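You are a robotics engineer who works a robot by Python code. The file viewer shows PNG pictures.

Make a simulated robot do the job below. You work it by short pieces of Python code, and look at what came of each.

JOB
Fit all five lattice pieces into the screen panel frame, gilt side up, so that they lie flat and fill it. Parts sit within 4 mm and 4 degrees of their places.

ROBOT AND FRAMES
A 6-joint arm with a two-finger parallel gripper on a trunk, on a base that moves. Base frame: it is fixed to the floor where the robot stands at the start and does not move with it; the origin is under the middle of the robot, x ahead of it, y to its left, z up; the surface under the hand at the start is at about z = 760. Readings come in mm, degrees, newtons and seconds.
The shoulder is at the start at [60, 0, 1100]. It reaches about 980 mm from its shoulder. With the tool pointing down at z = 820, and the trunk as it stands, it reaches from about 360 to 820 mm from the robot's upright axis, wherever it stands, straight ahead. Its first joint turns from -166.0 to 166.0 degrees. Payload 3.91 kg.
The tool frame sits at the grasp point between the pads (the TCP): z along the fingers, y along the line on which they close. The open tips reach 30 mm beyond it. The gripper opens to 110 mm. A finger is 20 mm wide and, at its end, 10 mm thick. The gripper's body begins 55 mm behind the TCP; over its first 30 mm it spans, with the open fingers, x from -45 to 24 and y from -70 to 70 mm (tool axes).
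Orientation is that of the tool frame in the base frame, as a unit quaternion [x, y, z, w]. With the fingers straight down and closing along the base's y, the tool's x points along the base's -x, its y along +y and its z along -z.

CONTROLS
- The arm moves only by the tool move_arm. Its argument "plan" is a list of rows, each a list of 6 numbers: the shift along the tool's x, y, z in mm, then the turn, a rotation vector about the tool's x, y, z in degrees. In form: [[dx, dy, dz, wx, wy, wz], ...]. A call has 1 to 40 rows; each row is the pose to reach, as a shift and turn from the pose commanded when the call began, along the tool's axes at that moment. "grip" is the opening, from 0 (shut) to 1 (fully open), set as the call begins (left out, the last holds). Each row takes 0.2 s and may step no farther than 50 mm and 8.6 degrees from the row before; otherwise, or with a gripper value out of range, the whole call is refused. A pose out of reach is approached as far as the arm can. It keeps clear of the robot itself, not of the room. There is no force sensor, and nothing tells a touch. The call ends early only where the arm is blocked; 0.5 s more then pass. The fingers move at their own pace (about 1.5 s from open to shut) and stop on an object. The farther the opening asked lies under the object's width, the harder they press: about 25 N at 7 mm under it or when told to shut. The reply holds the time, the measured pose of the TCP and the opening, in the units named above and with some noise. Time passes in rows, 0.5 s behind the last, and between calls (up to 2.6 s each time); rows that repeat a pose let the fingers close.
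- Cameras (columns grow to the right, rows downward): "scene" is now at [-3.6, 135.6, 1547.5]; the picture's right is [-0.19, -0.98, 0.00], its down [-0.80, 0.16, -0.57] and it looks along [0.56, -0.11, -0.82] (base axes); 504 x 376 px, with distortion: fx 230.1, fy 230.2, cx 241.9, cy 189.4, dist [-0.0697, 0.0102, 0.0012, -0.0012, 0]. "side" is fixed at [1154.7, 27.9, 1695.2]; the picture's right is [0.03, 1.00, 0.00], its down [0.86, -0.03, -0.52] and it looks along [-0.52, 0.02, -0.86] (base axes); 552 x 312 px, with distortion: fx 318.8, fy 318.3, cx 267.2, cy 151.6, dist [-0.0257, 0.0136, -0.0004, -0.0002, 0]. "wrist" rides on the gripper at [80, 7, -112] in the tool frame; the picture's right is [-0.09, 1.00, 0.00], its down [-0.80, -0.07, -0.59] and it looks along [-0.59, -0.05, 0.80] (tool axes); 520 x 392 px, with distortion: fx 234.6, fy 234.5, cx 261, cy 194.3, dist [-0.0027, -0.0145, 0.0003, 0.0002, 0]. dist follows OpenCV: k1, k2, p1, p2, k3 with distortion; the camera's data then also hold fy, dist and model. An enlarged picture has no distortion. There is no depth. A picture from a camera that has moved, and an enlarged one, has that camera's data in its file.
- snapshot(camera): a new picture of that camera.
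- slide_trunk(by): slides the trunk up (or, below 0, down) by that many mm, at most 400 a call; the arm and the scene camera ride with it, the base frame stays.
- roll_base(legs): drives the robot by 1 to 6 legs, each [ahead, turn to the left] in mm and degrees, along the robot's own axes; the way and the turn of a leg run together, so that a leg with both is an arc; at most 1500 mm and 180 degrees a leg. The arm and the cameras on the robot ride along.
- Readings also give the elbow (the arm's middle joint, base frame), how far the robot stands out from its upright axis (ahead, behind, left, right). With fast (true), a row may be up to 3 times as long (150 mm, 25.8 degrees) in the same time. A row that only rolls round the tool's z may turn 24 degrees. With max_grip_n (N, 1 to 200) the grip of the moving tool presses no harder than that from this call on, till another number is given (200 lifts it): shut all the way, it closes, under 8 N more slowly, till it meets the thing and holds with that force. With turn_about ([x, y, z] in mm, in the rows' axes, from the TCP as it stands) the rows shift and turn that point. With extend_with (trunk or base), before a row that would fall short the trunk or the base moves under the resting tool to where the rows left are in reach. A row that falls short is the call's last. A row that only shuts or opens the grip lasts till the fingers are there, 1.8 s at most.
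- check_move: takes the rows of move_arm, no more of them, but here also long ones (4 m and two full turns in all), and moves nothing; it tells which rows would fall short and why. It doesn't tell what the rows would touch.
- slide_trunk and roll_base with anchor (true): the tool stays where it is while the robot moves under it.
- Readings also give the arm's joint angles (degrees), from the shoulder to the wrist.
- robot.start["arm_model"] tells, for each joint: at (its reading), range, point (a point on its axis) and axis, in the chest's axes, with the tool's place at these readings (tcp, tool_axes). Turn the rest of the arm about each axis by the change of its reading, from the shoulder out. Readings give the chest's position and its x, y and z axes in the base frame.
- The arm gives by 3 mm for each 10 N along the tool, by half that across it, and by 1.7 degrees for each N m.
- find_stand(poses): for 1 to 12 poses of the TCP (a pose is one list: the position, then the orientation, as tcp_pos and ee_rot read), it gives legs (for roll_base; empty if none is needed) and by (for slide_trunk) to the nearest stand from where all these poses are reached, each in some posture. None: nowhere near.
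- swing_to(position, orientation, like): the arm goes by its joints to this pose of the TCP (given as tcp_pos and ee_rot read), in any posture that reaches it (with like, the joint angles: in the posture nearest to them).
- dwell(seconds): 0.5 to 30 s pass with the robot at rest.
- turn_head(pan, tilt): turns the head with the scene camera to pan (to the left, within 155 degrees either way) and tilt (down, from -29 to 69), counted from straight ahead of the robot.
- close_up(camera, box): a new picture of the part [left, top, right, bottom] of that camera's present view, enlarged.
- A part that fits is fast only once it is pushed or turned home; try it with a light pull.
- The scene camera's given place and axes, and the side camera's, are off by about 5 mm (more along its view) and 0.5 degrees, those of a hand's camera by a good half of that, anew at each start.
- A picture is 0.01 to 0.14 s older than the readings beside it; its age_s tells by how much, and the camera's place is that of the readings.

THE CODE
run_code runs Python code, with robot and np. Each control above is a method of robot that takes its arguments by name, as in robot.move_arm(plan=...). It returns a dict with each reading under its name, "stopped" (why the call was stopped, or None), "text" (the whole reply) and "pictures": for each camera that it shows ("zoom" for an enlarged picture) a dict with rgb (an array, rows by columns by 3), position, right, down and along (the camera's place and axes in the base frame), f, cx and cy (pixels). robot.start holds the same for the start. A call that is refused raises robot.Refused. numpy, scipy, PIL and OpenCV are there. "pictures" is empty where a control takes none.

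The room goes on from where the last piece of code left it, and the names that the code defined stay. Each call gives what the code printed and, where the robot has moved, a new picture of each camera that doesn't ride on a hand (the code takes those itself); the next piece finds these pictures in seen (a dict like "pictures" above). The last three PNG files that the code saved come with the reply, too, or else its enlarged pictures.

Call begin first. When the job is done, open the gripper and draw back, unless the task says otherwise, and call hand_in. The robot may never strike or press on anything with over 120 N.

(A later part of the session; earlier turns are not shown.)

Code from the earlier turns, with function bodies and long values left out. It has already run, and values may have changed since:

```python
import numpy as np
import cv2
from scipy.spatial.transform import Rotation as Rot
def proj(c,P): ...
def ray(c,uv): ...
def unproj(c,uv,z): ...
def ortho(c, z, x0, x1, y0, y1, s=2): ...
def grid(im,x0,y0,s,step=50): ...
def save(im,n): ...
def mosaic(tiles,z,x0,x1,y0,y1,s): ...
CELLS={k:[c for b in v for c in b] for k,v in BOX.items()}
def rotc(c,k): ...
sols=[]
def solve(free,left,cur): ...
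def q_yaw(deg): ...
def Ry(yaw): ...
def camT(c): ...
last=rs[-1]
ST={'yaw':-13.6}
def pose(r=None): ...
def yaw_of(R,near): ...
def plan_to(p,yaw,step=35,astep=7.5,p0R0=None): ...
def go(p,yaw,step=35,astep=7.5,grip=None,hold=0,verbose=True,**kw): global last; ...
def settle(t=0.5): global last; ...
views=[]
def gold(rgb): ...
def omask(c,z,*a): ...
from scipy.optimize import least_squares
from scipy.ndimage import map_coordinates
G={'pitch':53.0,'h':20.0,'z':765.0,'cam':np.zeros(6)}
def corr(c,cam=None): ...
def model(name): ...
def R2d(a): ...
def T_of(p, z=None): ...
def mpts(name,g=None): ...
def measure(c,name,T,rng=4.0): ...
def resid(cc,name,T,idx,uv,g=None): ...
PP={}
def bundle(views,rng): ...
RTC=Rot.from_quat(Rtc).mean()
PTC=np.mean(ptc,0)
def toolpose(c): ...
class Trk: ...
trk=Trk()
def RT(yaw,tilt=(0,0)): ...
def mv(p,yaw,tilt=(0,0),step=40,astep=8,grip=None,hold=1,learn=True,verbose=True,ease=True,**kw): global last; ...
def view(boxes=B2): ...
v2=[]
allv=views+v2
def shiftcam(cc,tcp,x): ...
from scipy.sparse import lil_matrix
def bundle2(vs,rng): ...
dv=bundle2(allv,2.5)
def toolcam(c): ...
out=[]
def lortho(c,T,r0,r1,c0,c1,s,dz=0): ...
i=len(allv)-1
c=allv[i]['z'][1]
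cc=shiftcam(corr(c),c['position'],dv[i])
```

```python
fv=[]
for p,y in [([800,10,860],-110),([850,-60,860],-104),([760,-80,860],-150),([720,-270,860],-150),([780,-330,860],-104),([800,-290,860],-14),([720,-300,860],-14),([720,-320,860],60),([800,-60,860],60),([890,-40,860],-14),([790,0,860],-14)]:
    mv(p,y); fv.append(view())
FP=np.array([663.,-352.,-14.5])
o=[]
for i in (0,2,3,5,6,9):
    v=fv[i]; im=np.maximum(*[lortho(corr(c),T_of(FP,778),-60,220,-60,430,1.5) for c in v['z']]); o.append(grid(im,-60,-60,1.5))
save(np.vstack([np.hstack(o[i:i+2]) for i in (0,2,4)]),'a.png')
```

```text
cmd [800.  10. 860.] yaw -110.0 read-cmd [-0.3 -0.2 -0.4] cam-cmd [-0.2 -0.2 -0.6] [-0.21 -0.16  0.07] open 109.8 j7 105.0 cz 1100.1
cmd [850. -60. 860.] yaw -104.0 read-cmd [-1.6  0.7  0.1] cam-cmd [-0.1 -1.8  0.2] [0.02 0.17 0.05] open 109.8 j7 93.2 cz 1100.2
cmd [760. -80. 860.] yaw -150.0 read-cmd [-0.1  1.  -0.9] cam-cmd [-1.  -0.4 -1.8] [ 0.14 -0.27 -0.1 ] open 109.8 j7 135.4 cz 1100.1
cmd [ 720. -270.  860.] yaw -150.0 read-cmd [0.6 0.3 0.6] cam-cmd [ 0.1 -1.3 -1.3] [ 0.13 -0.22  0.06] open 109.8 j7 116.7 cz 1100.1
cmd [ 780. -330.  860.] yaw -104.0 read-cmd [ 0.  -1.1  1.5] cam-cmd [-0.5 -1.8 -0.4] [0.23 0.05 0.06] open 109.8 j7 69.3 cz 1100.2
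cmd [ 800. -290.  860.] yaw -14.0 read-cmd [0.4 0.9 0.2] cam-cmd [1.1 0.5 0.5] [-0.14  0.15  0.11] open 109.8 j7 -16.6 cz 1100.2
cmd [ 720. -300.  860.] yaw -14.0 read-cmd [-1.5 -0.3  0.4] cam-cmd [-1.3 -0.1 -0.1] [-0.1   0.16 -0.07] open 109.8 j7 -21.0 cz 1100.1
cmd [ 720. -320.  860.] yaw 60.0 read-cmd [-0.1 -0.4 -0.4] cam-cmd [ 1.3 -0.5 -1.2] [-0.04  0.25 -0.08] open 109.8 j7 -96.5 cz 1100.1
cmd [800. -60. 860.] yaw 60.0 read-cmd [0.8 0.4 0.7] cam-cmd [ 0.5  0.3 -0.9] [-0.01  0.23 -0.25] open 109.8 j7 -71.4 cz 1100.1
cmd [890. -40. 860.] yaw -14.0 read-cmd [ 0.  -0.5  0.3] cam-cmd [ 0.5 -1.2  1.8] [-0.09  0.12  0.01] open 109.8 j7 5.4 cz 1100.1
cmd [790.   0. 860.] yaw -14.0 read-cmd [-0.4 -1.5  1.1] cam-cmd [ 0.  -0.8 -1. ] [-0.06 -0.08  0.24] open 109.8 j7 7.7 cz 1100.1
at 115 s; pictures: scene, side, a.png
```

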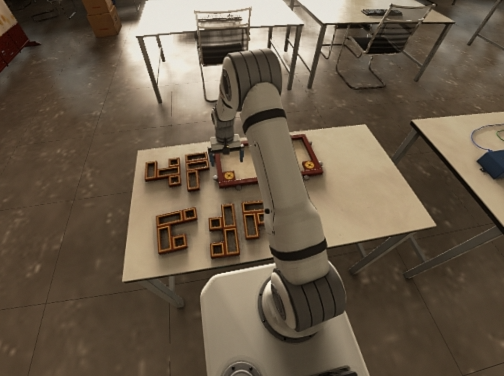

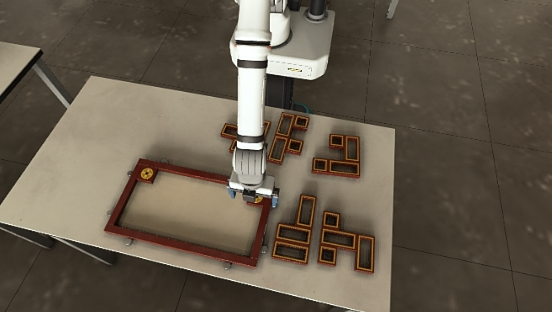

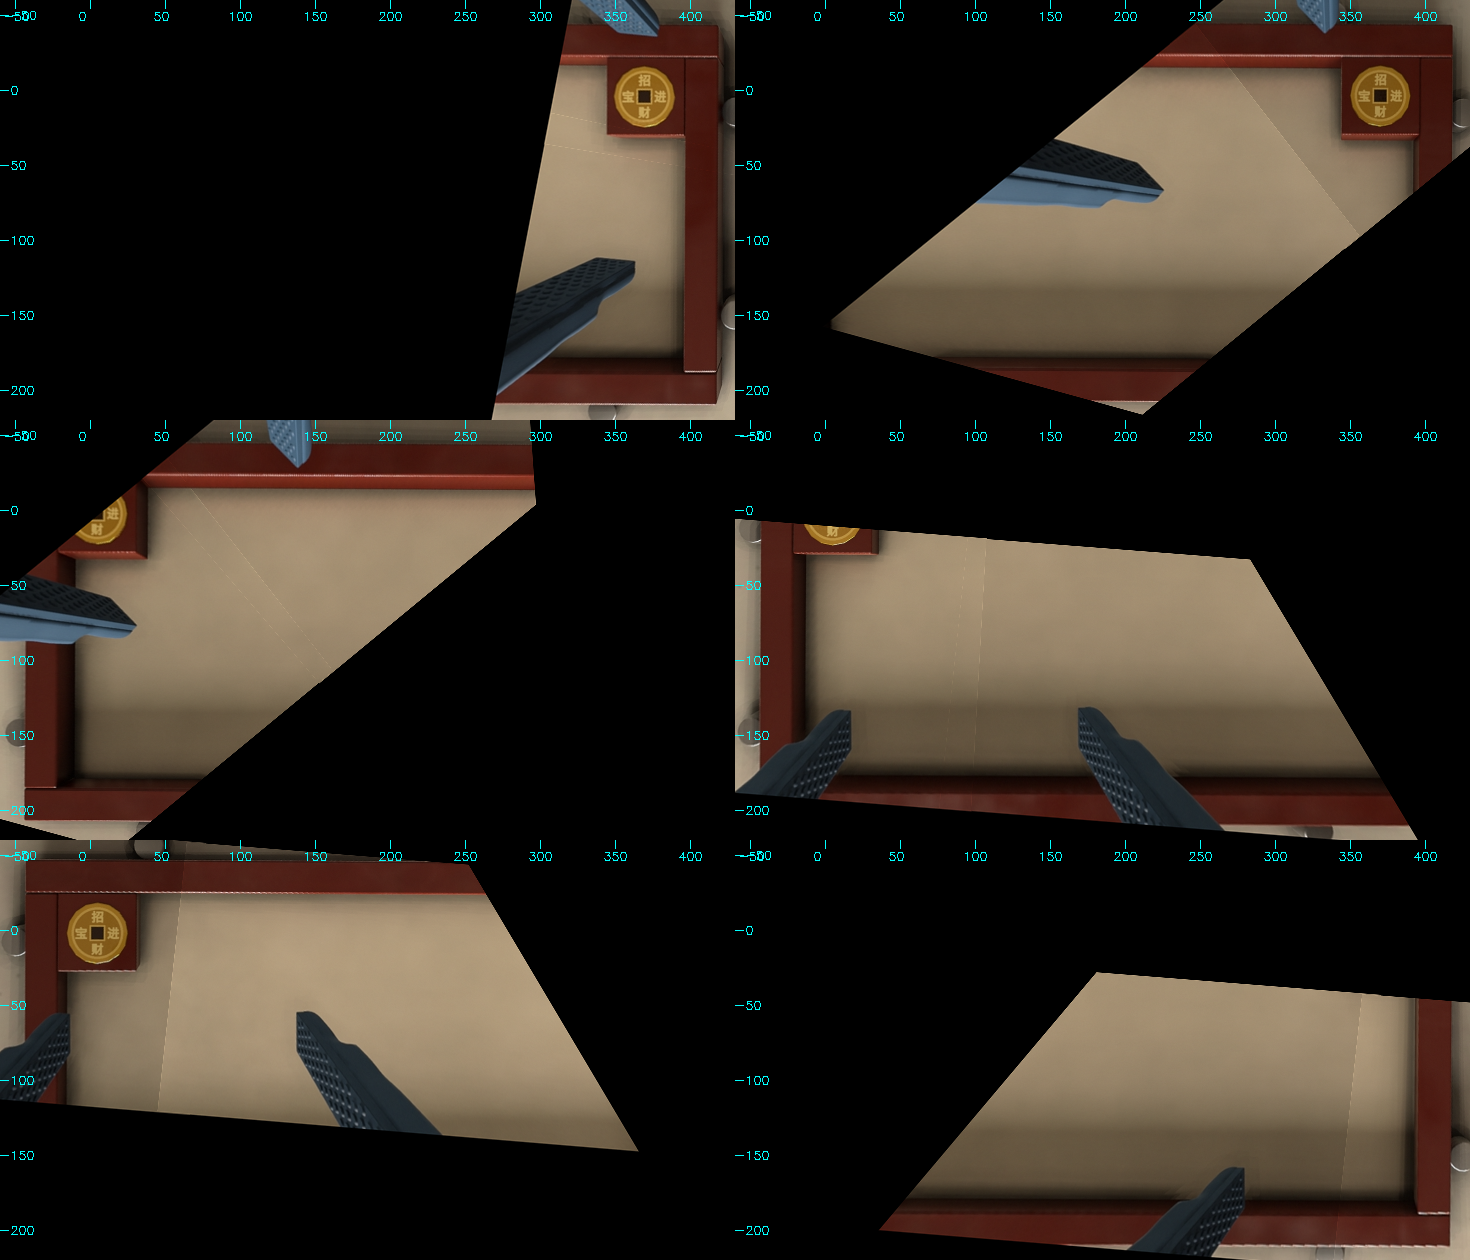

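```python
G['pitch']=52.04
FM=dict(er=0.5,ec=0.5,w=21.,zt=781.,zf=761.,zT=760.,zb=779.,g=0.)
FP=np.array([663.,-352.,-14.5]); FP[:2]+=R2d(-14.5)@np.array([2.7,4.8]); FP[2]-=0.25
def fedges(m):
    p=G['pitch']; r0,r1,c0,c1=-p/2-m['er'],3.5*p+m['er'],-p/2-m['ec'],7.5*p+m['ec']; w=m['w']; b=p/2-m['g']
    # axis, value, sign of free side, range along, top z, bottom z
    return [(0,r0,1,(34,330),m['zt'],m['zf']),(0,r1,-1,(-18,382),m['zt'],m['zf']),(1,c0,1,(34,174),m['zt'],m['zf']),(1,c1,-1,(34,174),m['zt'],m['zf']),
     (0,r0-w,-1,(-40,404),m['zt'],m['zT']),(0,r1+w,1,(-40,404),m['zt'],m['zT']),(1,c0-w,-1,(-40,196),m['zt'],m['zT']),(1,c1+w,1,(-40,196),m['zt'],m['zT']),
     (0,b,1,(-18,21),m['zb'],m['zf']),(1,b,1,(-18,21),m['zb'],m['zf']),(0,b,1,(343,382),m['zb'],m['zf']),(1,7*p-b,-1,(-18,21),m['zb'],m['zf'])]
def fmeasure(c,rng=4,cc=None,which=range(12)):
    cc=cc or corr(c); Rm,t=T_of(FP,0); o=(cc['position']-t)@Rm; f=c['rgb'].astype(np.float32); H,W=f.shape[:2]
    s=np.arange(-rng-2.5,rng+2.51,0.2); out=[]
    for ei,(ax,val,sg,(a,b),zt,zb) in enumerate(fedges(FM)):
        if ei not in which: continue
        side_=(o[ax]-val)*sg
        if abs(side_)<8: continue
        bot=side_>0; z=zb if bot else zt; pts=[]
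        for u in np.arange(a,b,4.):
            Q=np.zeros((len(s),3)); Q[:,ax]=val+sg*s; Q[:,1-ax]=u; Q[:,2]=z; Q=Q@Rm.T+t
            if ((Q-cc['position'])@cc['along']).min()<30 or np.linalg.norm(Q[0]-cc['position'])>330: continue
            uv=proj(cc,Q)
            if not((uv[:,0]>1)&(uv[:,0]<W-2)&(uv[:,1]>1)&(uv[:,1]<H-2)).all(): continue
            v=np.stack([map_coordinates(f[...,k],[uv[:,1],uv[:,0]],order=1) for k in range(3)],1)
            red=(v[:,0]-v[:,1])/(v[:,0]+v[:,1]+4)
            if not(red[:5].mean()>0.25 and 0<red[-5:].mean()<0.17 and v[-5:,0].mean()>v[-5:,2].mean()+4): continue
            ks=np.where(red>(red[:5].mean()+red[-5:].mean())/2)[0][-1]
            if ks<6 or ks>len(s)-8: continue
            dg=np.gradient(v[:,1]); k=ks-3+np.argmax(dg[ks-3:ks+6])
            w=np.clip(dg[k-2:k+3],0,None)
            if len(w)<5 or w.sum()<=0: continue
            m=k+(w@np.arange(-2,3))/w.sum(); pts.append([np.interp(m,np.arange(len(s)),uv[:,0]),np.interp(m,np.arange(len(s)),uv[:,1])])
        if len(pts)>=3: out.append((ei,bot,np.array(pts)))
    return out
def fresid(cc,ob,FP,FM):
    Rm,t=T_of(FP,0); E=fedges(FM); out=[]
    for ei,bot,uv in ob:
        ax,val,sg,_,zt,zb=E[ei]; X=(unproj(cc,uv,zb if bot else zt)-t)@Rm; out.append((X[:,ax]-val)*sg)
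    return np.concatenate(out) if out else np.zeros(0)
def rob(r,s): return np.sign(r)*np.sqrt(2*s*s*(np.sqrt(1+r*r/s/s)-1))
def fbundle(vs,rng):
    global FP
    obs=[(vi,c,fmeasure(c,rng),[(k,)+measure(c,k,T_of(PP[k]),2.5) for k in PP]) for vi,v in enumerate(vs) for c in v['z']]
    obs=[(vi,corr(c),o,[q for q in po if len(q[1])>=5]) for vi,c,o,po in obs if o]; ks=list(FM); nv=len(vs); n0=3+len(ks)
    def blk(x,o):
        vi,cc,ob,po=o; cc=shiftcam(cc,cc['position'],x[n0+6*vi:n0+6*vi+6])
        return np.concatenate([fresid(cc,ob,x[:3],dict(zip(ks,x[3:n0])))]+[resid(cc,k,T_of(PP[k]),i,u) for k,i,u in po])
    def f(x): return np.r_[rob(np.concatenate([blk(x,o) for o in obs]),0.2)/0.5,(x[n0:].reshape(nv,6)/np.array([.5,.5,.5,.1,.1,.1])).ravel()]
    x=np.r_[FP,[FM[k] for k in ks],np.zeros(6*nv)]
    S=lil_matrix((len(f(x)),len(x)),dtype=int); i=0
    for o in obs: n=len(blk(x,o)); S[i:i+n,:n0]=1; S[i:i+n,n0+6*o[0]:n0+6*o[0]+6]=1; i+=n
    for j in range(6*nv): S[i+j,n0+j]=1
    from scipy.optimize._numdiff import approx_derivative
    s=least_squares(f,x,jac=lambda x:approx_derivative(f,x,method='2-point',abs_step=1e-5,sparsity=S).toarray(),max_nfev=25); x=s.x
    FP=x[:3]; FM.update(zip(ks,[float(a) for a in x[3:n0]])); r=np.concatenate([blk(x,o) for o in obs])
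    print(len(r),np.median(abs(r)).round(3),r.std().round(2),FP.round(2),{k:round(v,2) for k,v in FM.items()})
    print('sd',np.sqrt(np.diag(np.linalg.inv(s.jac.T@s.jac)))[:n0].round(2))
    return x[n0:].reshape(nv,6),obs
fvs=fv+allv
for rng in (5,3,2.5): fdv,fobs=fbundle(fvs,rng)
import collections
d=collections.defaultdict(list)
for vi,cc,ob,po in fobs:
    for o in ob: d[(o[0],o[1])]+=list(fresid(shiftcam(cc,cc['position'],fdv[vi]),[o],FP,FM))
for k in sorted(d): print(k,len(d[k]),np.median(d[k]).round(2),np.std(d[k]).round(2))
print(fdv[:11].round(2))
```

```text
4435 0.114 0.75 [ 666.57 -347.22  -14.75] {'er': 0.99, 'ec': 1.15, 'w': 20.44, 'zt': 779.43, 'zf': 762.69, 'zT': 760.49, 'zb': 780.15, 'g': 1.17}
sd [0.13 0.12 0.02 0.08 0.11 0.08 0.1  0.13 0.1  0.22 0.09]
4546 0.115 0.62 [ 666.52 -347.22  -14.76] {'er': 0.86, 'ec': 1.07, 'w': 20.6, 'zt': 779.34, 'zf': 762.85, 'zT': 760.5, 'zb': 779.96, 'g': 1.06}
sd [0.13 0.12 0.02 0.08 0.11 0.08 0.1  0.13 0.1  0.18 0.08]
4580 0.114 0.6 [ 666.5  -347.25  -14.76] {'er': 0.83, 'ec': 1.08, 'w': 20.62, 'zt': 779.32, 'zf': 762.89, 'zT': 760.52, 'zb': 779.92, 'g': 1.03}
sd [0.13 0.11 0.02 0.08 0.11 0.08 0.1  0.13 0.1  0.17 0.08]
(0, np.False_) 227 -0.18 0.31
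(0, np.True_) 192 0.33 0.25
(1, np.True_) 386 -0.09 0.3
(2, np.True_) 141 0.01 0.22
(3, np.False_) 175 0.14 0.46
(3, np.True_) 145 -0.67 0.81
(4, np.False_) 344 0.08 0.24
(4, np.True_) 143 -0.02 1.37
(5, np.False_) 295 -0.09 0.25
(6, np.False_) 203 0.0 0.33
(7, np.False_) 258 -0.04 0.74
(7, np.True_) 222 -0.03 1.37
(8, np.False_) 16 0.18 0.12
(8, np.True_) 32 -0.12 0.22
(9, np.False_) 10 0.43 0.06
(9, np.True_) 43 -0.42 1.2
(10, np.False_) 53 0.05 0.19
(10, np.True_) 38 0.17 0.62
(11, np.False_) 76 0.31 0.45
(11, np.True_) 17 -0.2 1.32
[[-0.33 -0.24  0.16  0.05  0.06  0.1 ]
 [-0.02  0.9  -0.34  0.02  0.03  0.08]
 [-0.05  0.26  1.12 -0.13  0.02 -0.01]
 [-0.52  0.72  0.84 -0.04  0.02  0.08]
 [ 0.08  0.22  0.62  0.05 -0.02  0.03]
 [-0.56 -0.21 -0.45 -0.04  0.11 -0.01]
 [ 0.8   0.06  0.09 -0.03 -0.13  0.09]
 [-0.94 -0.08  0.44 -0.01  0.04  0.12]
 [-0.58 -0.13  0.54 -0.06 -0.05  0.1 ]
 [-0.5   0.16 -0.26  0.03  0.16 -0.09]
 [-0.1  -0.23  0.61  0.05 -0.   -0.03]]
at 115 s; pictures: none, as the robot has not moved
```

```python
PZ={k:G['z'] for k in PP}   # top height of each piece
COIN=dict(r=19.8,z=780.3,c=np.array([[0,0],[0,7*G['pitch']]],float))
def cmeasure(c,cc,rng=3):
    Rm,t=T_of(FP,COIN['z']); H,W=c['rgb'].shape[:2]; s=np.arange(-rng-1.5,rng+1.5,0.2); out=[]
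    if 'gold' not in c: c['gold']=gold(c['rgb'])
    for ci in (0,1):
        pts=[]
        for a in np.radians(np.arange(0,360,9)):
            Q=np.c_[COIN['c'][ci]+np.outer(COIN['r']+s,[np.cos(a),np.sin(a)]),np.zeros(len(s))]@Rm.T+t
            if ((Q-cc['position'])@cc['along']).min()<30 or np.linalg.norm(Q[0]-cc['position'])>330: continue
            uv=proj(cc,Q)
            if not((uv[:,0]>1)&(uv[:,0]<W-2)&(uv[:,1]>1)&(uv[:,1]<H-2)).all(): continue
            g=map_coordinates(c['gold'],[uv[:,1],uv[:,0]],order=1); v=c['rgb'][int(uv[-1,1]),int(uv[-1,0])].astype(float)
            if g[:5].min()<30 or g[-4:].max()>12 or (v[0]-v[1])/(v[0]+v[1]+4)<0.22: continue
            k=np.where(g>28)[0][-1]; th=g[max(0,k-6):k+1].max()/2; k=np.where(g>th)[0][-1]; m=k+(g[k]-th)/(g[k]-g[k+1])
            pts.append([np.interp(m,np.arange(len(s)),uv[:,0]),np.interp(m,np.arange(len(s)),uv[:,1])])
        if len(pts)>=5: out.append((ci,np.array(pts)))
    return out
def cresid(cc,ob,C=None):
    C=C or COIN; Rm,t=T_of(FP,0)
    return np.concatenate([np.linalg.norm(((unproj(cc,uv,C['z'])-t)@Rm)[:,:2]-C['c'][ci],axis=1)-C['r'] for ci,uv in ob]+[np.zeros(0)])
co=[]
for vi,v in enumerate(fvs):
    if not np.any(fdv[vi]): continue
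    for c in v['z']:
        cc=corr(c); cc=shiftcam(cc,cc['position'],fdv[vi]); o=cmeasure(c,cc)
        if o: co.append((cc,o))
fC=lambda x: np.concatenate([cresid(cc,o,dict(r=x[0],z=x[1],c=x[2:].reshape(2,2))) for cc,o in co])
s=least_squares(fC,np.r_[COIN['r'],COIN['z'],COIN['c'].ravel()],loss='soft_l1',f_scale=0.2); print(len(co),s.x.round(2),fC(s.x).std())
COIN['r'],COIN['z']=s.x[:2]
def fit_piece(pics,name,T,cams=None,rngs=(5,2.5),w=(3,3,3,3,3,3)):
    # 6-dof pose of a piece in the pictures' (corrected) world; turn about its middle
    Rm,t=T; ctr=np.r_[np.mean(CELLS[name],0)*G['pitch'],0]
    for rng in rngs:
        ob=[(corr(c),)+measure(c,name,(Rm,t),rng) for c in pics]; ob=[o for o in ob if len(o[1])]
        def TT(x):
            R=Rot.from_rotvec(x[3:],degrees=True).as_matrix()@Rm; return R,Rm@ctr+t+x[:3]-R@ctr
        g=lambda x: np.concatenate([resid(cc,name,TT(x),i,u) for cc,i,u in ob])
        s=least_squares(lambda x: np.r_[rob(g(x),0.1)/0.2,x/np.array(w)],np.zeros(6)); r=g(s.x); Rm,t=TT(s.x)
    return (Rm,t),len(r),float(np.median(abs(r)))
def to_tool(c,T):
    p,R=toolpose(c); R=R.as_matrix(); return R.T@T[0],R.T@(T[1]-p)
def from_tool(pR,T):
    p,R=pR; R=R.as_matrix(); return R@T[0],R@T[1]+p
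GR={'A':((1,1.5),0,21),'B':((1.5,0.04),90,21),'C':((1,1.03),90,73),'D':((2.5,0.62),90,21),'E':((1,1.5),180,21)}
def gpt(name,T): return T[0]@np.r_[np.array(GR[name][0])*G['pitch'],0]+T[1]
def yawT(T): return np.degrees(np.arctan2(T[0][1,0],T[0][0,0]))
def wrap(a): return (a+180)%360-180
def inhand(name,T0,v=None):
    v=v or view(); T,n,md=fit_piece(v['z'],name,T0); Tt=to_tool(v['full'],T)
    g=gpt(name,Tt); Rn=Ry(GR[name][1]).inv().as_matrix()
    e=Rot.from_matrix(Tt[0]@Rn.T).as_rotvec(degrees=True)
    print(name,'n',n,'med %.3f'%md,'grasp pt in tool',g.round(2),'rot in tool',e.round(2)); return v,T,Tt
def hover_pick(name,z=825):
    T=T_of(PP[name],PZ[name]); g=gpt(name,T); yaw=PP[name][2]+GR[name][1]
    mv([g[0],g[1],max(z,trk.cmd()[0][2])],yaw,grip=(GR[name][2]+12)/110); mv([g[0],g[1],z],yaw,step=20,hold=2)
    return inhand(name,T)
mv([700,0,860],-14)
v,T,Tt=hover_pick('A'); save(np.hstack([c['rgb'] for c in v['z']]),'a.png')
```

```text
25 [1.9880e+01 7.8014e+02 4.6000e-01 1.3000e-01 5.1000e-01 3.6408e+02] 0.2907443325715567
cmd [700.   0. 860.] yaw -14.0 read-cmd [ 0.  -1.5  0. ] cam-cmd [ 1.6 -0.2 -2. ] [-0.04 -0.04  0.17] open 109.8 j7 6.6 cz 1100.1
cmd [528.  -12.4 860. ] yaw -18.8 read-cmd [-0.1  1.1 -0.3] cam-cmd [-0.3  0.3  0.1] [ 0.09 -0.45  0.26] open 32.9 j7 3.9 cz 1100.1
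cmd [528.  -12.4 825. ] yaw -18.8 read-cmd [0.4 0.  0.3] cam-cmd [-0.5 -0.9  0.6] [ 0.18 -0.28  0.29] open 32.9 j7 2.1 cz 1100.1
A n 88 med 0.018 grasp pt in tool [-0.65  0.61 48.89] rot in tool [0.24 0.28 0.25]
at 120 s; pictures: scene, side, a.png
```

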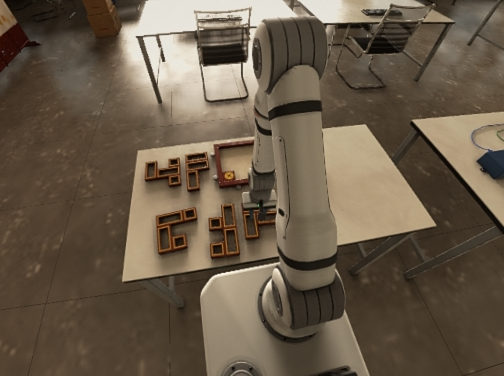

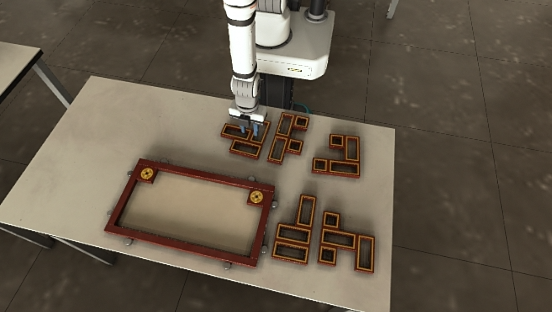

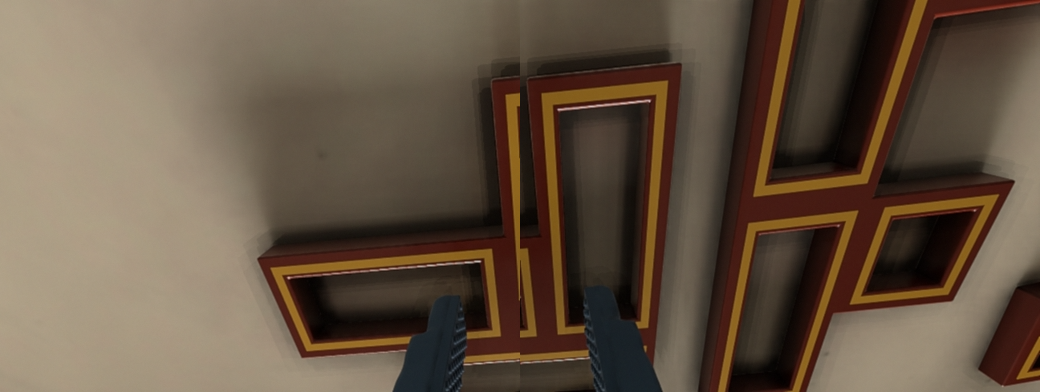

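```python
FP[:2]+=R2d(FP[2])@np.array([0.25,0]); COIN['c']=np.array([[0.22,0.1],[0.25,364.15]])
B3=([0,0,300,226],[220,0,520,226],[150,60,370,226])
def view(boxes=B3):
    v={'full':robot.snapshot(camera='wrist')['pictures']['wrist'],'tcp':pose()[0],'R':pose()[1],'open':last['opening'],'cmd':trk.cmd()}
    v['z']=[robot.close_up(camera='wrist',box=list(b))['pictures']['zoom'] for b in boxes]
    return v
def show(v,n='a.png'): save(np.hstack([c['rgb'] for c in v['z']]),n)
def descend_pick(name,T,Tt):
    pc,Rc=trk.cmd(); g=gpt(name,Tt); yaw=yaw_of(Rc,ST['yaw'])
    dyaw=wrap(yawT(T)+GR[name][1]-yaw_of(toolpose(robot.snapshot(camera='wrist')['pictures']['wrist'])[1],yaw))
    d=Rc.apply([g[0],g[1],0]); assert np.linalg.norm(d)<5 and abs(dyaw)<2
    mv([pc[0]+d[0],pc[1]+d[1],793.5],yaw+dyaw,step=8,hold=2)
    return inhand(name,T)
v,T,Tt=descend_pick('A',T,Tt); show(v)
```

```text
cmd [528.8 -12.1 793.5] yaw -19.1 read-cmd [-0.8  1.2  0.2] cam-cmd [0.3 0.6 1.1] [-0.07 -0.22  0.04] open 32.9 j7 2.3 cz 1100.1
A n 188 med 0.022 grasp pt in tool [-0.15 -0.77 17.53] rot in tool [-0.01  0.16 -0.17]
at 122 s; pictures: scene, side, a.png
```

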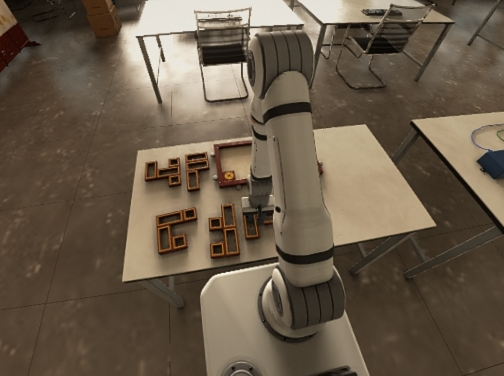

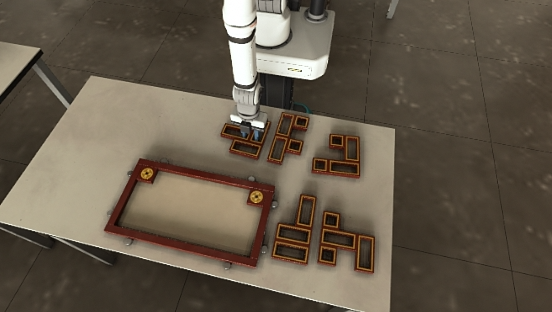

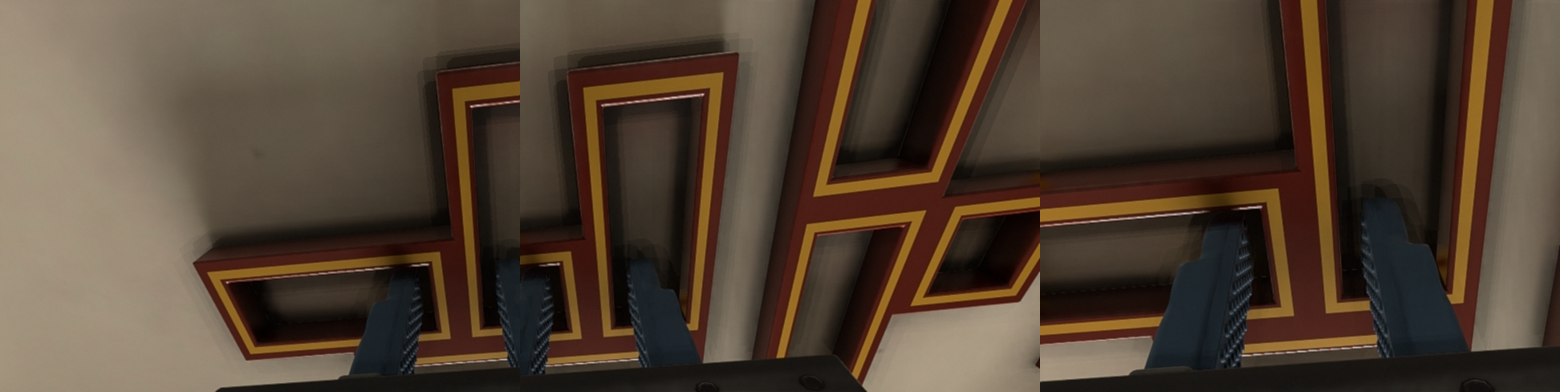

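```python
def grip(g,n=5,**kw):
    global last
    last=robot.move_arm(plan=[[0,0,0,0,0,0]]*n,grip=g,**kw); print('opening',last['opening'],last['stopped'])
def cur_tool(): return toolpose(robot.snapshot(camera='wrist')['pictures']['wrist'])
def close_lift(name,Tt,z=850):
    grip(0,7)
    v,T,Tt=inhand(name,from_tool(cur_tool(),Tt))
    pc,Rc=trk.cmd(); yaw=yaw_of(Rc,ST['yaw'])
    mv([pc[0],pc[1],pc[2]+8],yaw,step=4,learn=False,verbose=False); mv([pc[0],pc[1],z],yaw,step=15,hold=2)
    return inhand(name,from_tool(cur_tool(),Tt))
v,T,Tt=close_lift('A',Tt); show(v)
```

```text
opening 20.2 None
A n 154 med 0.024 grasp pt in tool [-0.03 -0.26 17.41] rot in tool [ 0.01  0.14 -0.07]
cmd [528.8 -12.1 850. ] yaw -19.1 read-cmd [-1.7  1.  -0.3] cam-cmd [-0.5  0.8 -0.2] [-0.06 -0.    0.02] open 20.2 j7 6.2 cz 1100.1
A n 148 med 0.022 grasp pt in tool [-0.03 -0.26 17.4 ] rot in tool [-0.    0.14 -0.06]
at 126 s; pictures: scene, side, a.png
```

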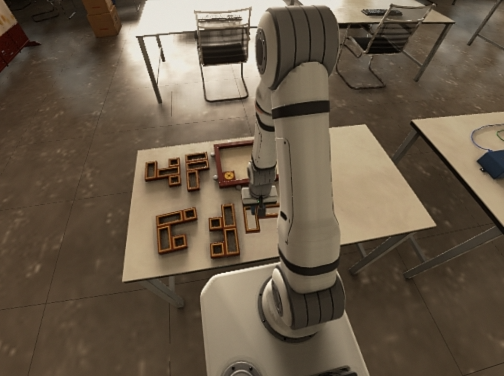

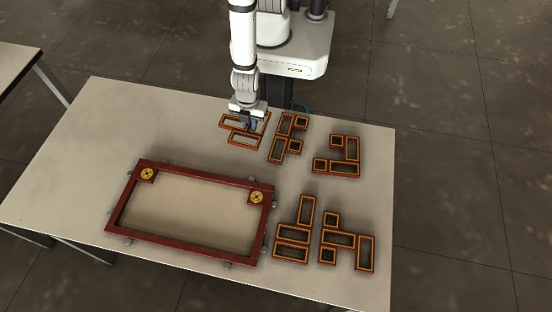

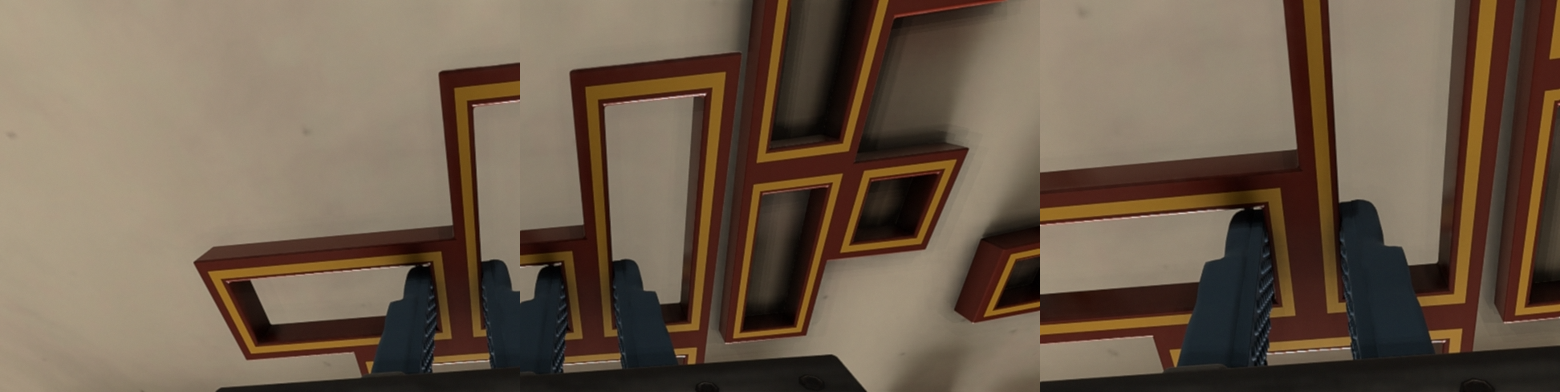

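```python
SOL=sols[0]; placed=[]
def target(name):
    k,off,_=SOL[name]; xy=FP[:2]+R2d(FP[2])@(np.array(off)*G['pitch']); return np.array([xy[0],xy[1],FP[2]+90*k])
ZP=778.9
def hidden(cc,uv,occ,marg=2.5):
    # rays that pass through a piece's prism
    h=np.zeros(len(uv),bool); p=G['pitch']
    for name,T,skip_holes in occ:
        Rm,t=T; d=ray(cc,uv[:,:2])@Rm; o=(cc['position']-t)@Rm
        for z in (0,-5,-11,-16.5):
            X=o[:2]+d[:,:2]*((z-o[2])/d[:,2:3])
            for ce in CELLS[name]: h|=(abs(X-np.array(ce)*p)<p/2+marg).all(1)
    return h
def locate(v,held=None,T=None,draw=None,rngs=(3.5,2)):
    x=np.zeros(6); p0=corr(v['full'])['position']
    for rng in rngs:
        obs=[]
        for c in v['z']:
            c0=corr(c); cc=shiftcam(c0,p0,x)
            oh=[(held,T,0)] if held else []; op=[(k,T_of(PP[k],PZ[k]),0) for k in placed]
            fo=[]
            for ei,bot,uv in fmeasure(c,rng,cc):
                m=~hidden(c0,uv,oh)&~hidden(cc,uv,op)
                if m.sum()>=3: fo.append((ei,bot,uv[m]))
            cob=[]
            for ci,uv in cmeasure(c,cc,rng):
                m=~hidden(c0,uv,oh,0.5)
                if m.sum()>=4: cob.append((ci,uv[m]))
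            po=[]
            for k in placed:
                Rz=Rot.from_rotvec(x[3:],degrees=True).as_matrix(); Tk=T_of(PP[k],PZ[k]); Tk=(Rz.T@Tk[0],Rz.T@(Tk[1]-p0-x[:3])+p0)
                i,u=measure(c,k,Tk,rng)
                if len(i):
                    m=~hidden(c0,u,oh,1.5)
                    if m.sum()>=3: po.append((k,i[m],u[m]))
            obs.append((c0,fo,cob,po))
        def parts(x):
            a,b,d=[],[],[np.zeros(0)]
            for c0,fo,cob,po in obs:
                cc=shiftcam(c0,p0,x); a.append(fresid(cc,fo,FP,FM)); b.append(cresid(cc,cob)); d+=[resid(cc,k,T_of(PP[k],PZ[k]),i,u) for k,i,u in po]
            return np.concatenate(a),np.concatenate(b),np.concatenate(d)
        def f(x):
            a,b,d=parts(x); return np.r_[rob(a,0.25)/1.2,rob(b,0.2)/0.6,rob(d,0.15)/0.6,x/np.array([.6,.6,.6,.1,.1,.1])]
        s=least_squares(f,x); x=s.x
    a,b,d=parts(x); print('  refs: edge',len(a),'coin',len(b),'gilt',len(d),'med',[round(float(np.median(abs(q))),2) for q in (a,b,d) if len(q)],'shift',x.round(2))
    if draw:
        ims=[]
        for c,(c0,fo,cob,po) in zip(v['z'],obs):
            im=c['rgb'].copy()
            for grp,col in ((fo,(0,255,0)),(cob,(0,0,255)),(po,(0,255,255))):
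                for o in grp:
                    for u in o[-1]: cv2.circle(im,(int(round(u[0])),int(round(u[1]))),1,col,-1)
            ims.append(im)
        save(np.hstack(ims),draw)
    Rz=Rot.from_rotvec(x[3:],degrees=True).as_matrix()
    return lambda T:(Rz@T[0],Rz@(T[1]-p0)+p0+x[:3])
def err_place(name,Tt,draw='a.png'):
    v=view(); v,T,Tt=inhand(name,from_tool(toolpose(v['full']),Tt),v); fix=locate(v,name,T,draw); Tw=fix(T); Tg=T_of(target(name),ZP)
    e=gpt(name,Tw)-gpt(name,Tg); er=Rot.from_matrix(Tw[0]@Tg[0].T).as_rotvec(degrees=True)
    ce=np.array([Tw[0]@np.r_[np.array(c)*G['pitch'],0]+Tw[1]-Tg[0]@np.r_[np.array(c)*G['pitch'],0]-Tg[1] for c in CELLS[name]])
    print('  error row,col',(R2d(-FP[2])@e[:2]).round(2),'above seat %.2f'%e[2],'rot',er.round(2),'worst cell xy %.2f'%np.linalg.norm(ce[:,:2],axis=1).max(),'z range',ce[:,2].min().round(1),ce[:,2].max().round(1))
    return Tt,e,er
def to_hover(name,Tt,yaw,h):
    Tg=T_of(target(name),ZP+h); Rm=Tg[0]@Tt[0].T; y=yaw_of(Rot.from_matrix(Rm),yaw)
    p=gpt(name,Tg)-Ry(y).apply(gpt(name,Tt)); return p,y
p,y=to_hover('A',Tt,-195,50); print(p,y)
mv([700,-200,850],-150,step=30,astep=6); mv(p,y,step=20,astep=5,hold=2)
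Tt,e,er=err_place('A',Tt)
```

```text
[ 736.90443332 -285.34355438  846.29828708] -194.81396762537338
cmd [ 700. -200.  850.] yaw -150.0 read-cmd [-0.  -0.8  1.1] cam-cmd [-0.7 -1.6 -0.1] [-0.07  0.01  0.22] open 20.2 j7 121.8 cz 1100.1
cmd [ 736.9 -285.3  846.3] yaw -194.8 read-cmd [-0.2  0.8  0.3] cam-cmd [-1.4 -1.4 -0.8] [ 0.25 -0.08 -0.02] open 20.2 j7 161.3 cz 1100.1
A n 171 med 0.021 grasp pt in tool [-0.04 -0.27 17.4 ] rot in tool [-0.01  0.12 -0.03]
  refs: edge 89 coin 44 gilt 0 med [0.11, 0.14] shift [-0.01  0.46 -0.24  0.08 -0.05  0.  ]
  error row,col [-1.07 -1.01] above seat 48.98 rot [ 0.29 -0.24 -0.05] worst cell xy 1.52 z range 48.7 49.4
at 134 s; pictures: scene, side, a.png
```

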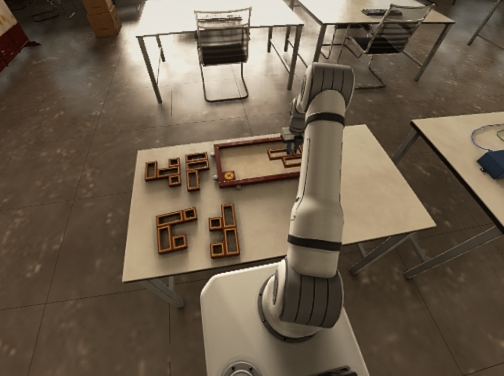

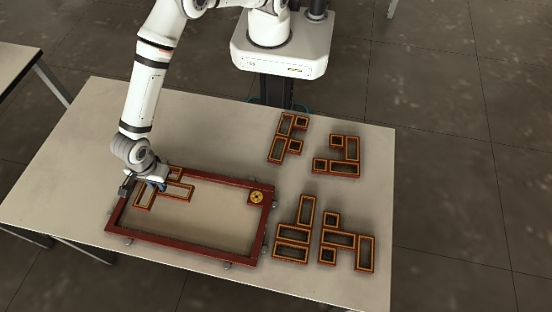

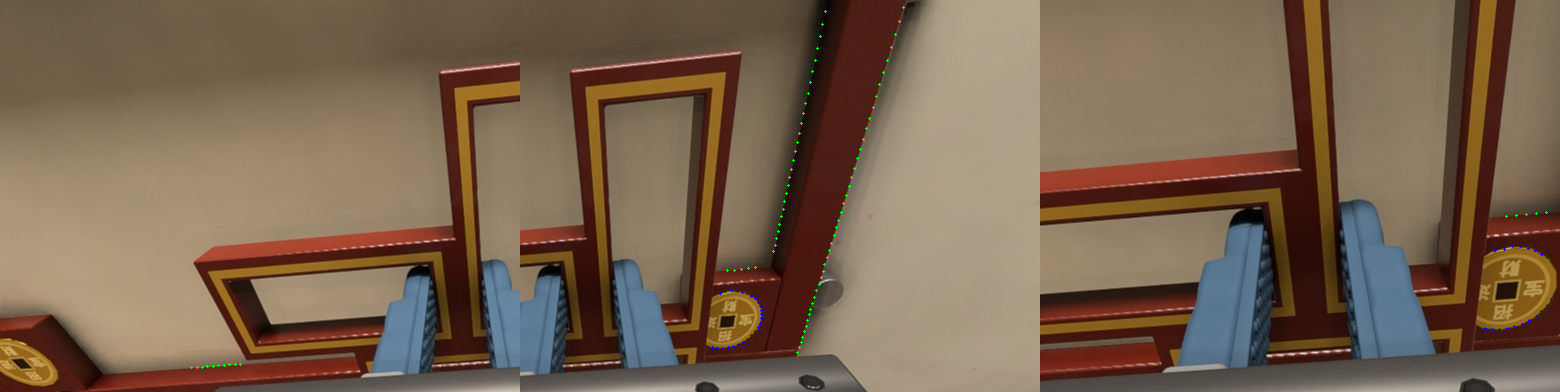

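```python
def correct(e,er,h,gain=1.0,step=8,learn=True):
    pc,Rc=trk.cmd(); yaw=yaw_of(Rc,ST['yaw'])
    mv([pc[0]-gain*e[0],pc[1]-gain*e[1],pc[2]-e[2]+h],yaw-gain*er[2],step=step,hold=2,learn=learn)
correct(e,er,27); Tt,e,er=err_place('A',Tt)
correct(e,er,20); Tt,e,er=err_place('A',Tt)
```

```text
cmd [ 738.1 -284.7  824.3] yaw -194.8 read-cmd [ 1.1 -0.7  0.7] cam-cmd [-0.1 -1.6  1. ] [ 0.22 -0.12 -0.06] open 20.2 j7 161.3 cz 1100.1
A n 164 med 0.021 grasp pt in tool [-0.04 -0.26 17.41] rot in tool [-0.01  0.09 -0.03]
  refs: edge 76 coin 29 gilt 0 med [0.15, 0.16] shift [-0.12  0.38 -0.26  0.05 -0.   -0.  ]
  error row,col [ 1.12 -0.04] above seat 28.73 rot [ 0.24 -0.2  -0.04] worst cell xy 1.18 z range 28.5 29.1
cmd [ 737.1 -284.4  815.6] yaw -194.7 read-cmd [ 1.3 -1.  -0.6] cam-cmd [ 0.2 -1.  -1.1] [ 0.15 -0.05  0.03] open 20.2 j7 161.3 cz 1100.1
A n 162 med 0.022 grasp pt in tool [-0.04 -0.26 17.41] rot in tool [-0.01  0.1  -0.03]
  refs: edge 76 coin 32 gilt 0 med [0.1, 0.17] shift [-0.45 -0.15  0.64 -0.04  0.05 -0.03]
  error row,col [-0.12 -0.23] above seat 18.80 rot [ 0.08 -0.1   0.06] worst cell xy 0.32 z range 18.7 18.9
at 137 s; pictures: scene, side, a.png
```

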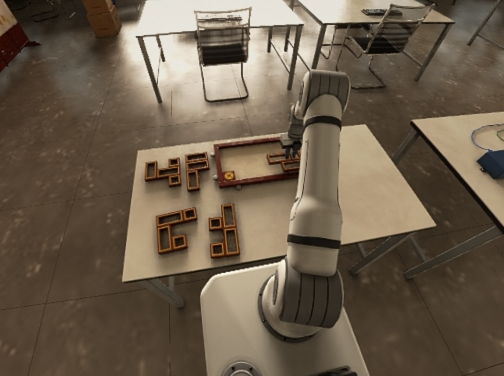

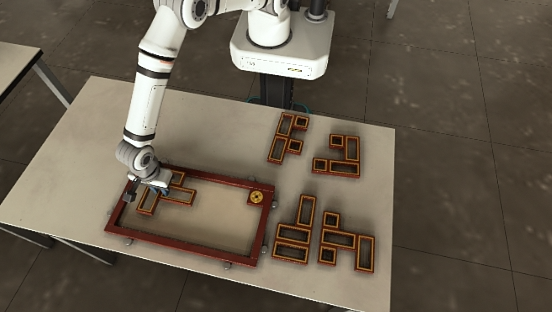

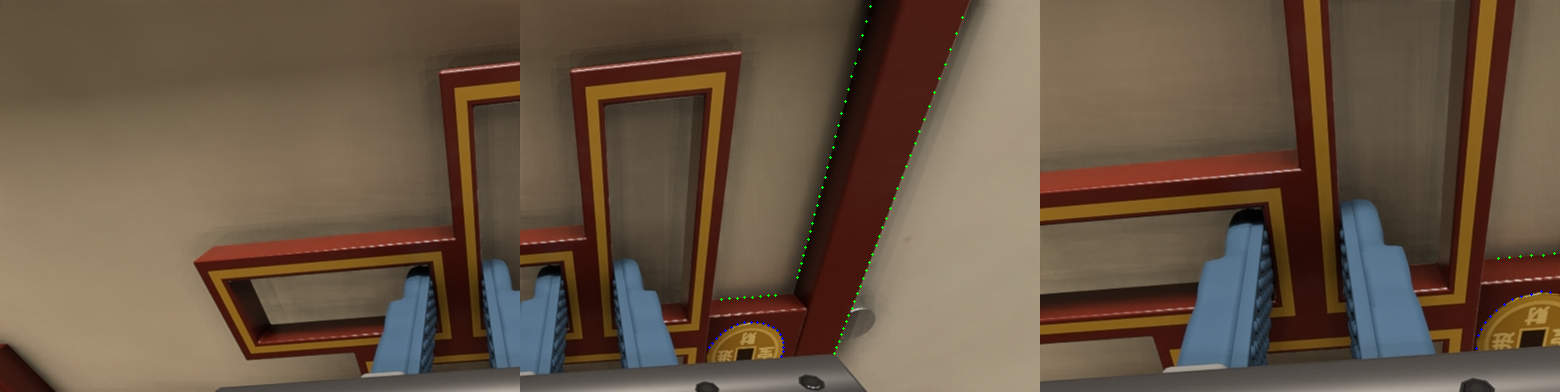

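```python
correct(e,er,12,gain=0.5,step=2,learn=False); Tt,e,er=err_place('A',Tt)
if e[2]<14.5:
    correct(e,er,4,gain=0.6,step=2,learn=False); Tt,e,er=err_place('A',Tt)
```

```text
cmd [ 737.2 -284.4  808.7] yaw -194.7 read-cmd [ 0.  -0.   0.7] cam-cmd [-1.7 -0.6  0.6] [ 0.2  -0.03 -0.05] open 20.2 j7 161.3 cz 1100.1
A n 165 med 0.025 grasp pt in tool [-0.04 -0.27 17.4 ] rot in tool [-0.02  0.1  -0.02]
  refs: edge 73 coin 29 gilt 0 med [0.07, 0.21] shift [ 0.68 -0.34 -0.23 -0.03 -0.07  0.03]
  error row,col [-0.59 -0.13] above seat 12.65 rot [ 0.13 -0.18  0.02] worst cell xy 0.62 z range 12.4 12.9
cmd [ 737.5 -284.4  800.1] yaw -194.8 read-cmd [ 1.4 -0.3 -0.2] cam-cmd [ 0.4 -1.1  0.5] [ 0.14 -0.05 -0.01] open 20.2 j7 161.3 cz 1100.1
A n 173 med 0.021 grasp pt in tool [-0.04 -0.27 17.4 ] rot in tool [-0.01  0.09 -0.02]
  refs: edge 74 coin 17 gilt 0 med [0.13, 0.22] shift [-0.1   0.08 -0.1   0.03  0.01  0.01]
  error row,col [0.84 0.26] above seat 4.14 rot [ 0.13 -0.13  0.01] worst cell xy 0.89 z range 4.0 4.4
at 140 s; pictures: scene, side, a.png
```

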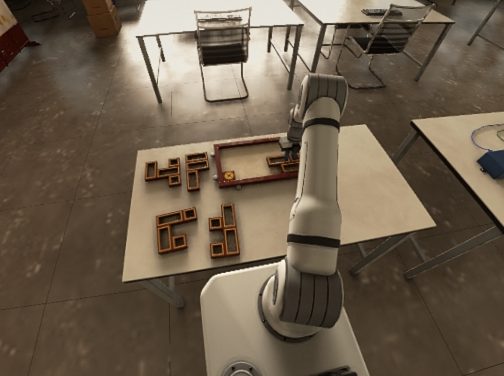

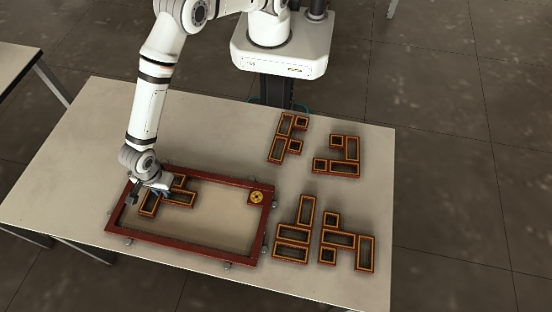

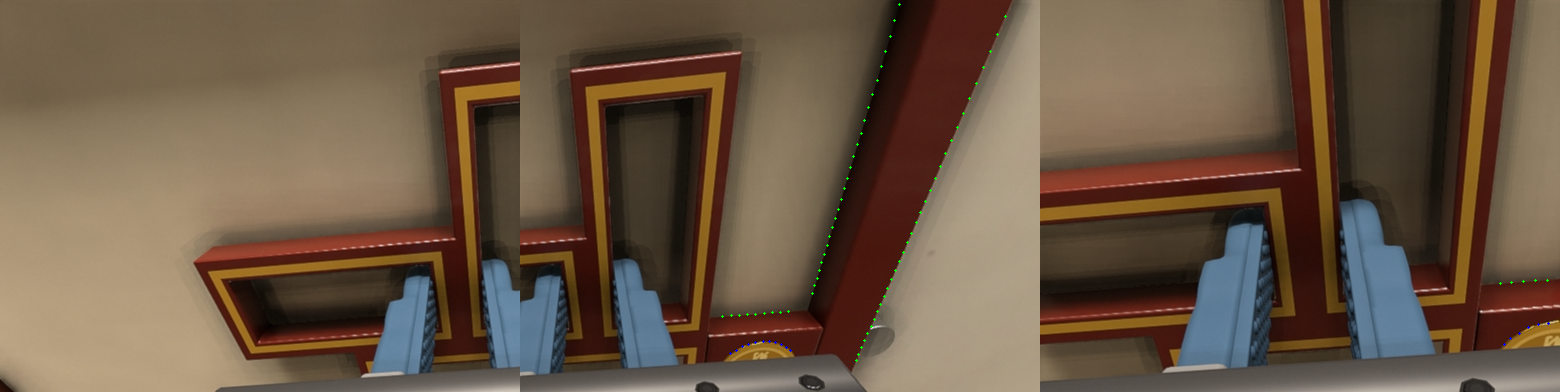

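```python
correct(e,er,-0.8,gain=0.35,step=1.5,learn=False); Tt,e,er=err_place('A',Tt)
def release(name):
    grip((GR[name][2]+9)/110,5)
    pc,Rc=trk.cmd(); yaw=yaw_of(Rc,ST['yaw'])
    mv([pc[0],pc[1],pc[2]+20],yaw,step=5,learn=False,verbose=False); mv([pc[0],pc[1],850],yaw,step=15,hold=2)
    PP[name]=target(name); PZ[name]=ZP
def survey(names,vs):
    # joint fit of the placed pieces against the frame's edges and coins
    for rng in (3,2):
        obs=[]
        for vi,v in enumerate(vs):
            op=[(k,T_of(PP[k],PZ[k]),0) for k in names]
            for c in v['z']:
                cc=corr(c); fo=[]
                for ei,bot,uv in fmeasure(c,3,cc):
                    m=~hidden(cc,uv,op)
                    if m.sum()>=3: fo.append((ei,bot,uv[m]))
                po=[(k,)+measure(c,k,T_of(PP[k],PZ[k]),rng+0.5) for k in names]
                obs.append((vi,cc,fo,cmeasure(c,cc),[q for q in po if len(q[1])>=4]))
        n0=4*len(names); nv=len(vs)
        def f(x):
            out=[]
            for vi,c0,fo,cob,po in obs:
                cc=shiftcam(c0,c0['position'],x[n0+6*vi:n0+6*vi+6])
                out+=[rob(fresid(cc,fo,FP,FM),0.25)/1.2,rob(cresid(cc,cob),0.2)/0.6]
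                for k,i,u in po:
                    j=4*names.index(k); out.append(rob(resid(cc,k,T_of(PP[k]+x[j:j+3],PZ[k]+x[j+3]),i,u),0.15)/0.4)
            return np.concatenate(out+[x[:n0]/3,(x[n0:].reshape(nv,6)/np.array([.6,.6,.6,.1,.1,.1])).ravel()])
        x=least_squares(f,np.zeros(n0+6*nv),max_nfev=12).x
        for j,k in enumerate(names): PP[k]=PP[k]+x[4*j:4*j+3]; PZ[k]+=x[4*j+3]
    for k in names:
        ce=np.array([(R2d(PP[k][2])-R2d(target(k)[2]))@(np.array(c)*G['pitch'])+PP[k][:2]-target(k)[:2] for c in CELLS[k]])@R2d(FP[2])
        print(k,'mean err row,col',ce.mean(0).round(2),'yaw %.2f'%wrap(PP[k][2]-target(k)[2]),'worst %.2f'%np.linalg.norm(ce,axis=1).max(),'top %.2f'%PZ[k],'n',sum(len(q[1]) for o in obs for q in o[4] if q[0]==k))
if e[2]<1.5:
    release('A'); placed.append('A'); sv=[view()]
    for p,y in (([730,-320,860],-110),([740,-280,860],-14)):
        mv(p,y); sv.append(view())
    survey(placed,sv); show(sv[-1],'b.png')
```

```text
cmd [ 737.2 -284.4  795.1] yaw -194.8 read-cmd [-0.3  0.7  1.7] cam-cmd [0.4 0.2 1.7] [0.13 0.02 0.  ] open 20.2 j7 161.4 cz 1100.2
A n 171 med 0.022 grasp pt in tool [-0.03 -0.27 17.38] rot in tool [-0.05  0.04 -0.02]
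  refs: edge 73 coin 16 gilt 0 med [0.1, 0.24] shift [-0.5  -0.61  0.61 -0.04  0.07  0.04]
  error row,col [-0.04  0.4 ] above seat 1.22 rot [0.03 0.07 0.06] worst cell xy 0.45 z range 1.2 1.3
opening 30.4 None
cmd [ 737.2 -284.4  850. ] yaw -194.8 read-cmd [ 0.7 -0.2 -1.1] cam-cmd [-0.1 -0.4 -0.4] [0.1  0.1  0.14] open 30.4 j7 161.5 cz 1100.1
cmd [ 730. -320.  860.] yaw -110.0 read-cmd [ 1.6 -0.1  1.5] cam-cmd [ 1.7 -0.3  2.1] [-0.02  0.02  0.27] open 30.4 j7 73.7 cz 1100.1
cmd [ 740. -280.  860.] yaw -14.0 read-cmd [-0.9  0.3  0.8] cam-cmd [-1.1  1.4 -1.1] [-0.2  -0.14 -0.04] open 30.4 j7 -18.6 cz 1100.1
A mean err row,col [-0.16  0.31] yaw 0.09 worst 0.42 top 780.06 n 739
at 153 s; pictures: scene, side, a.png, b.png
```

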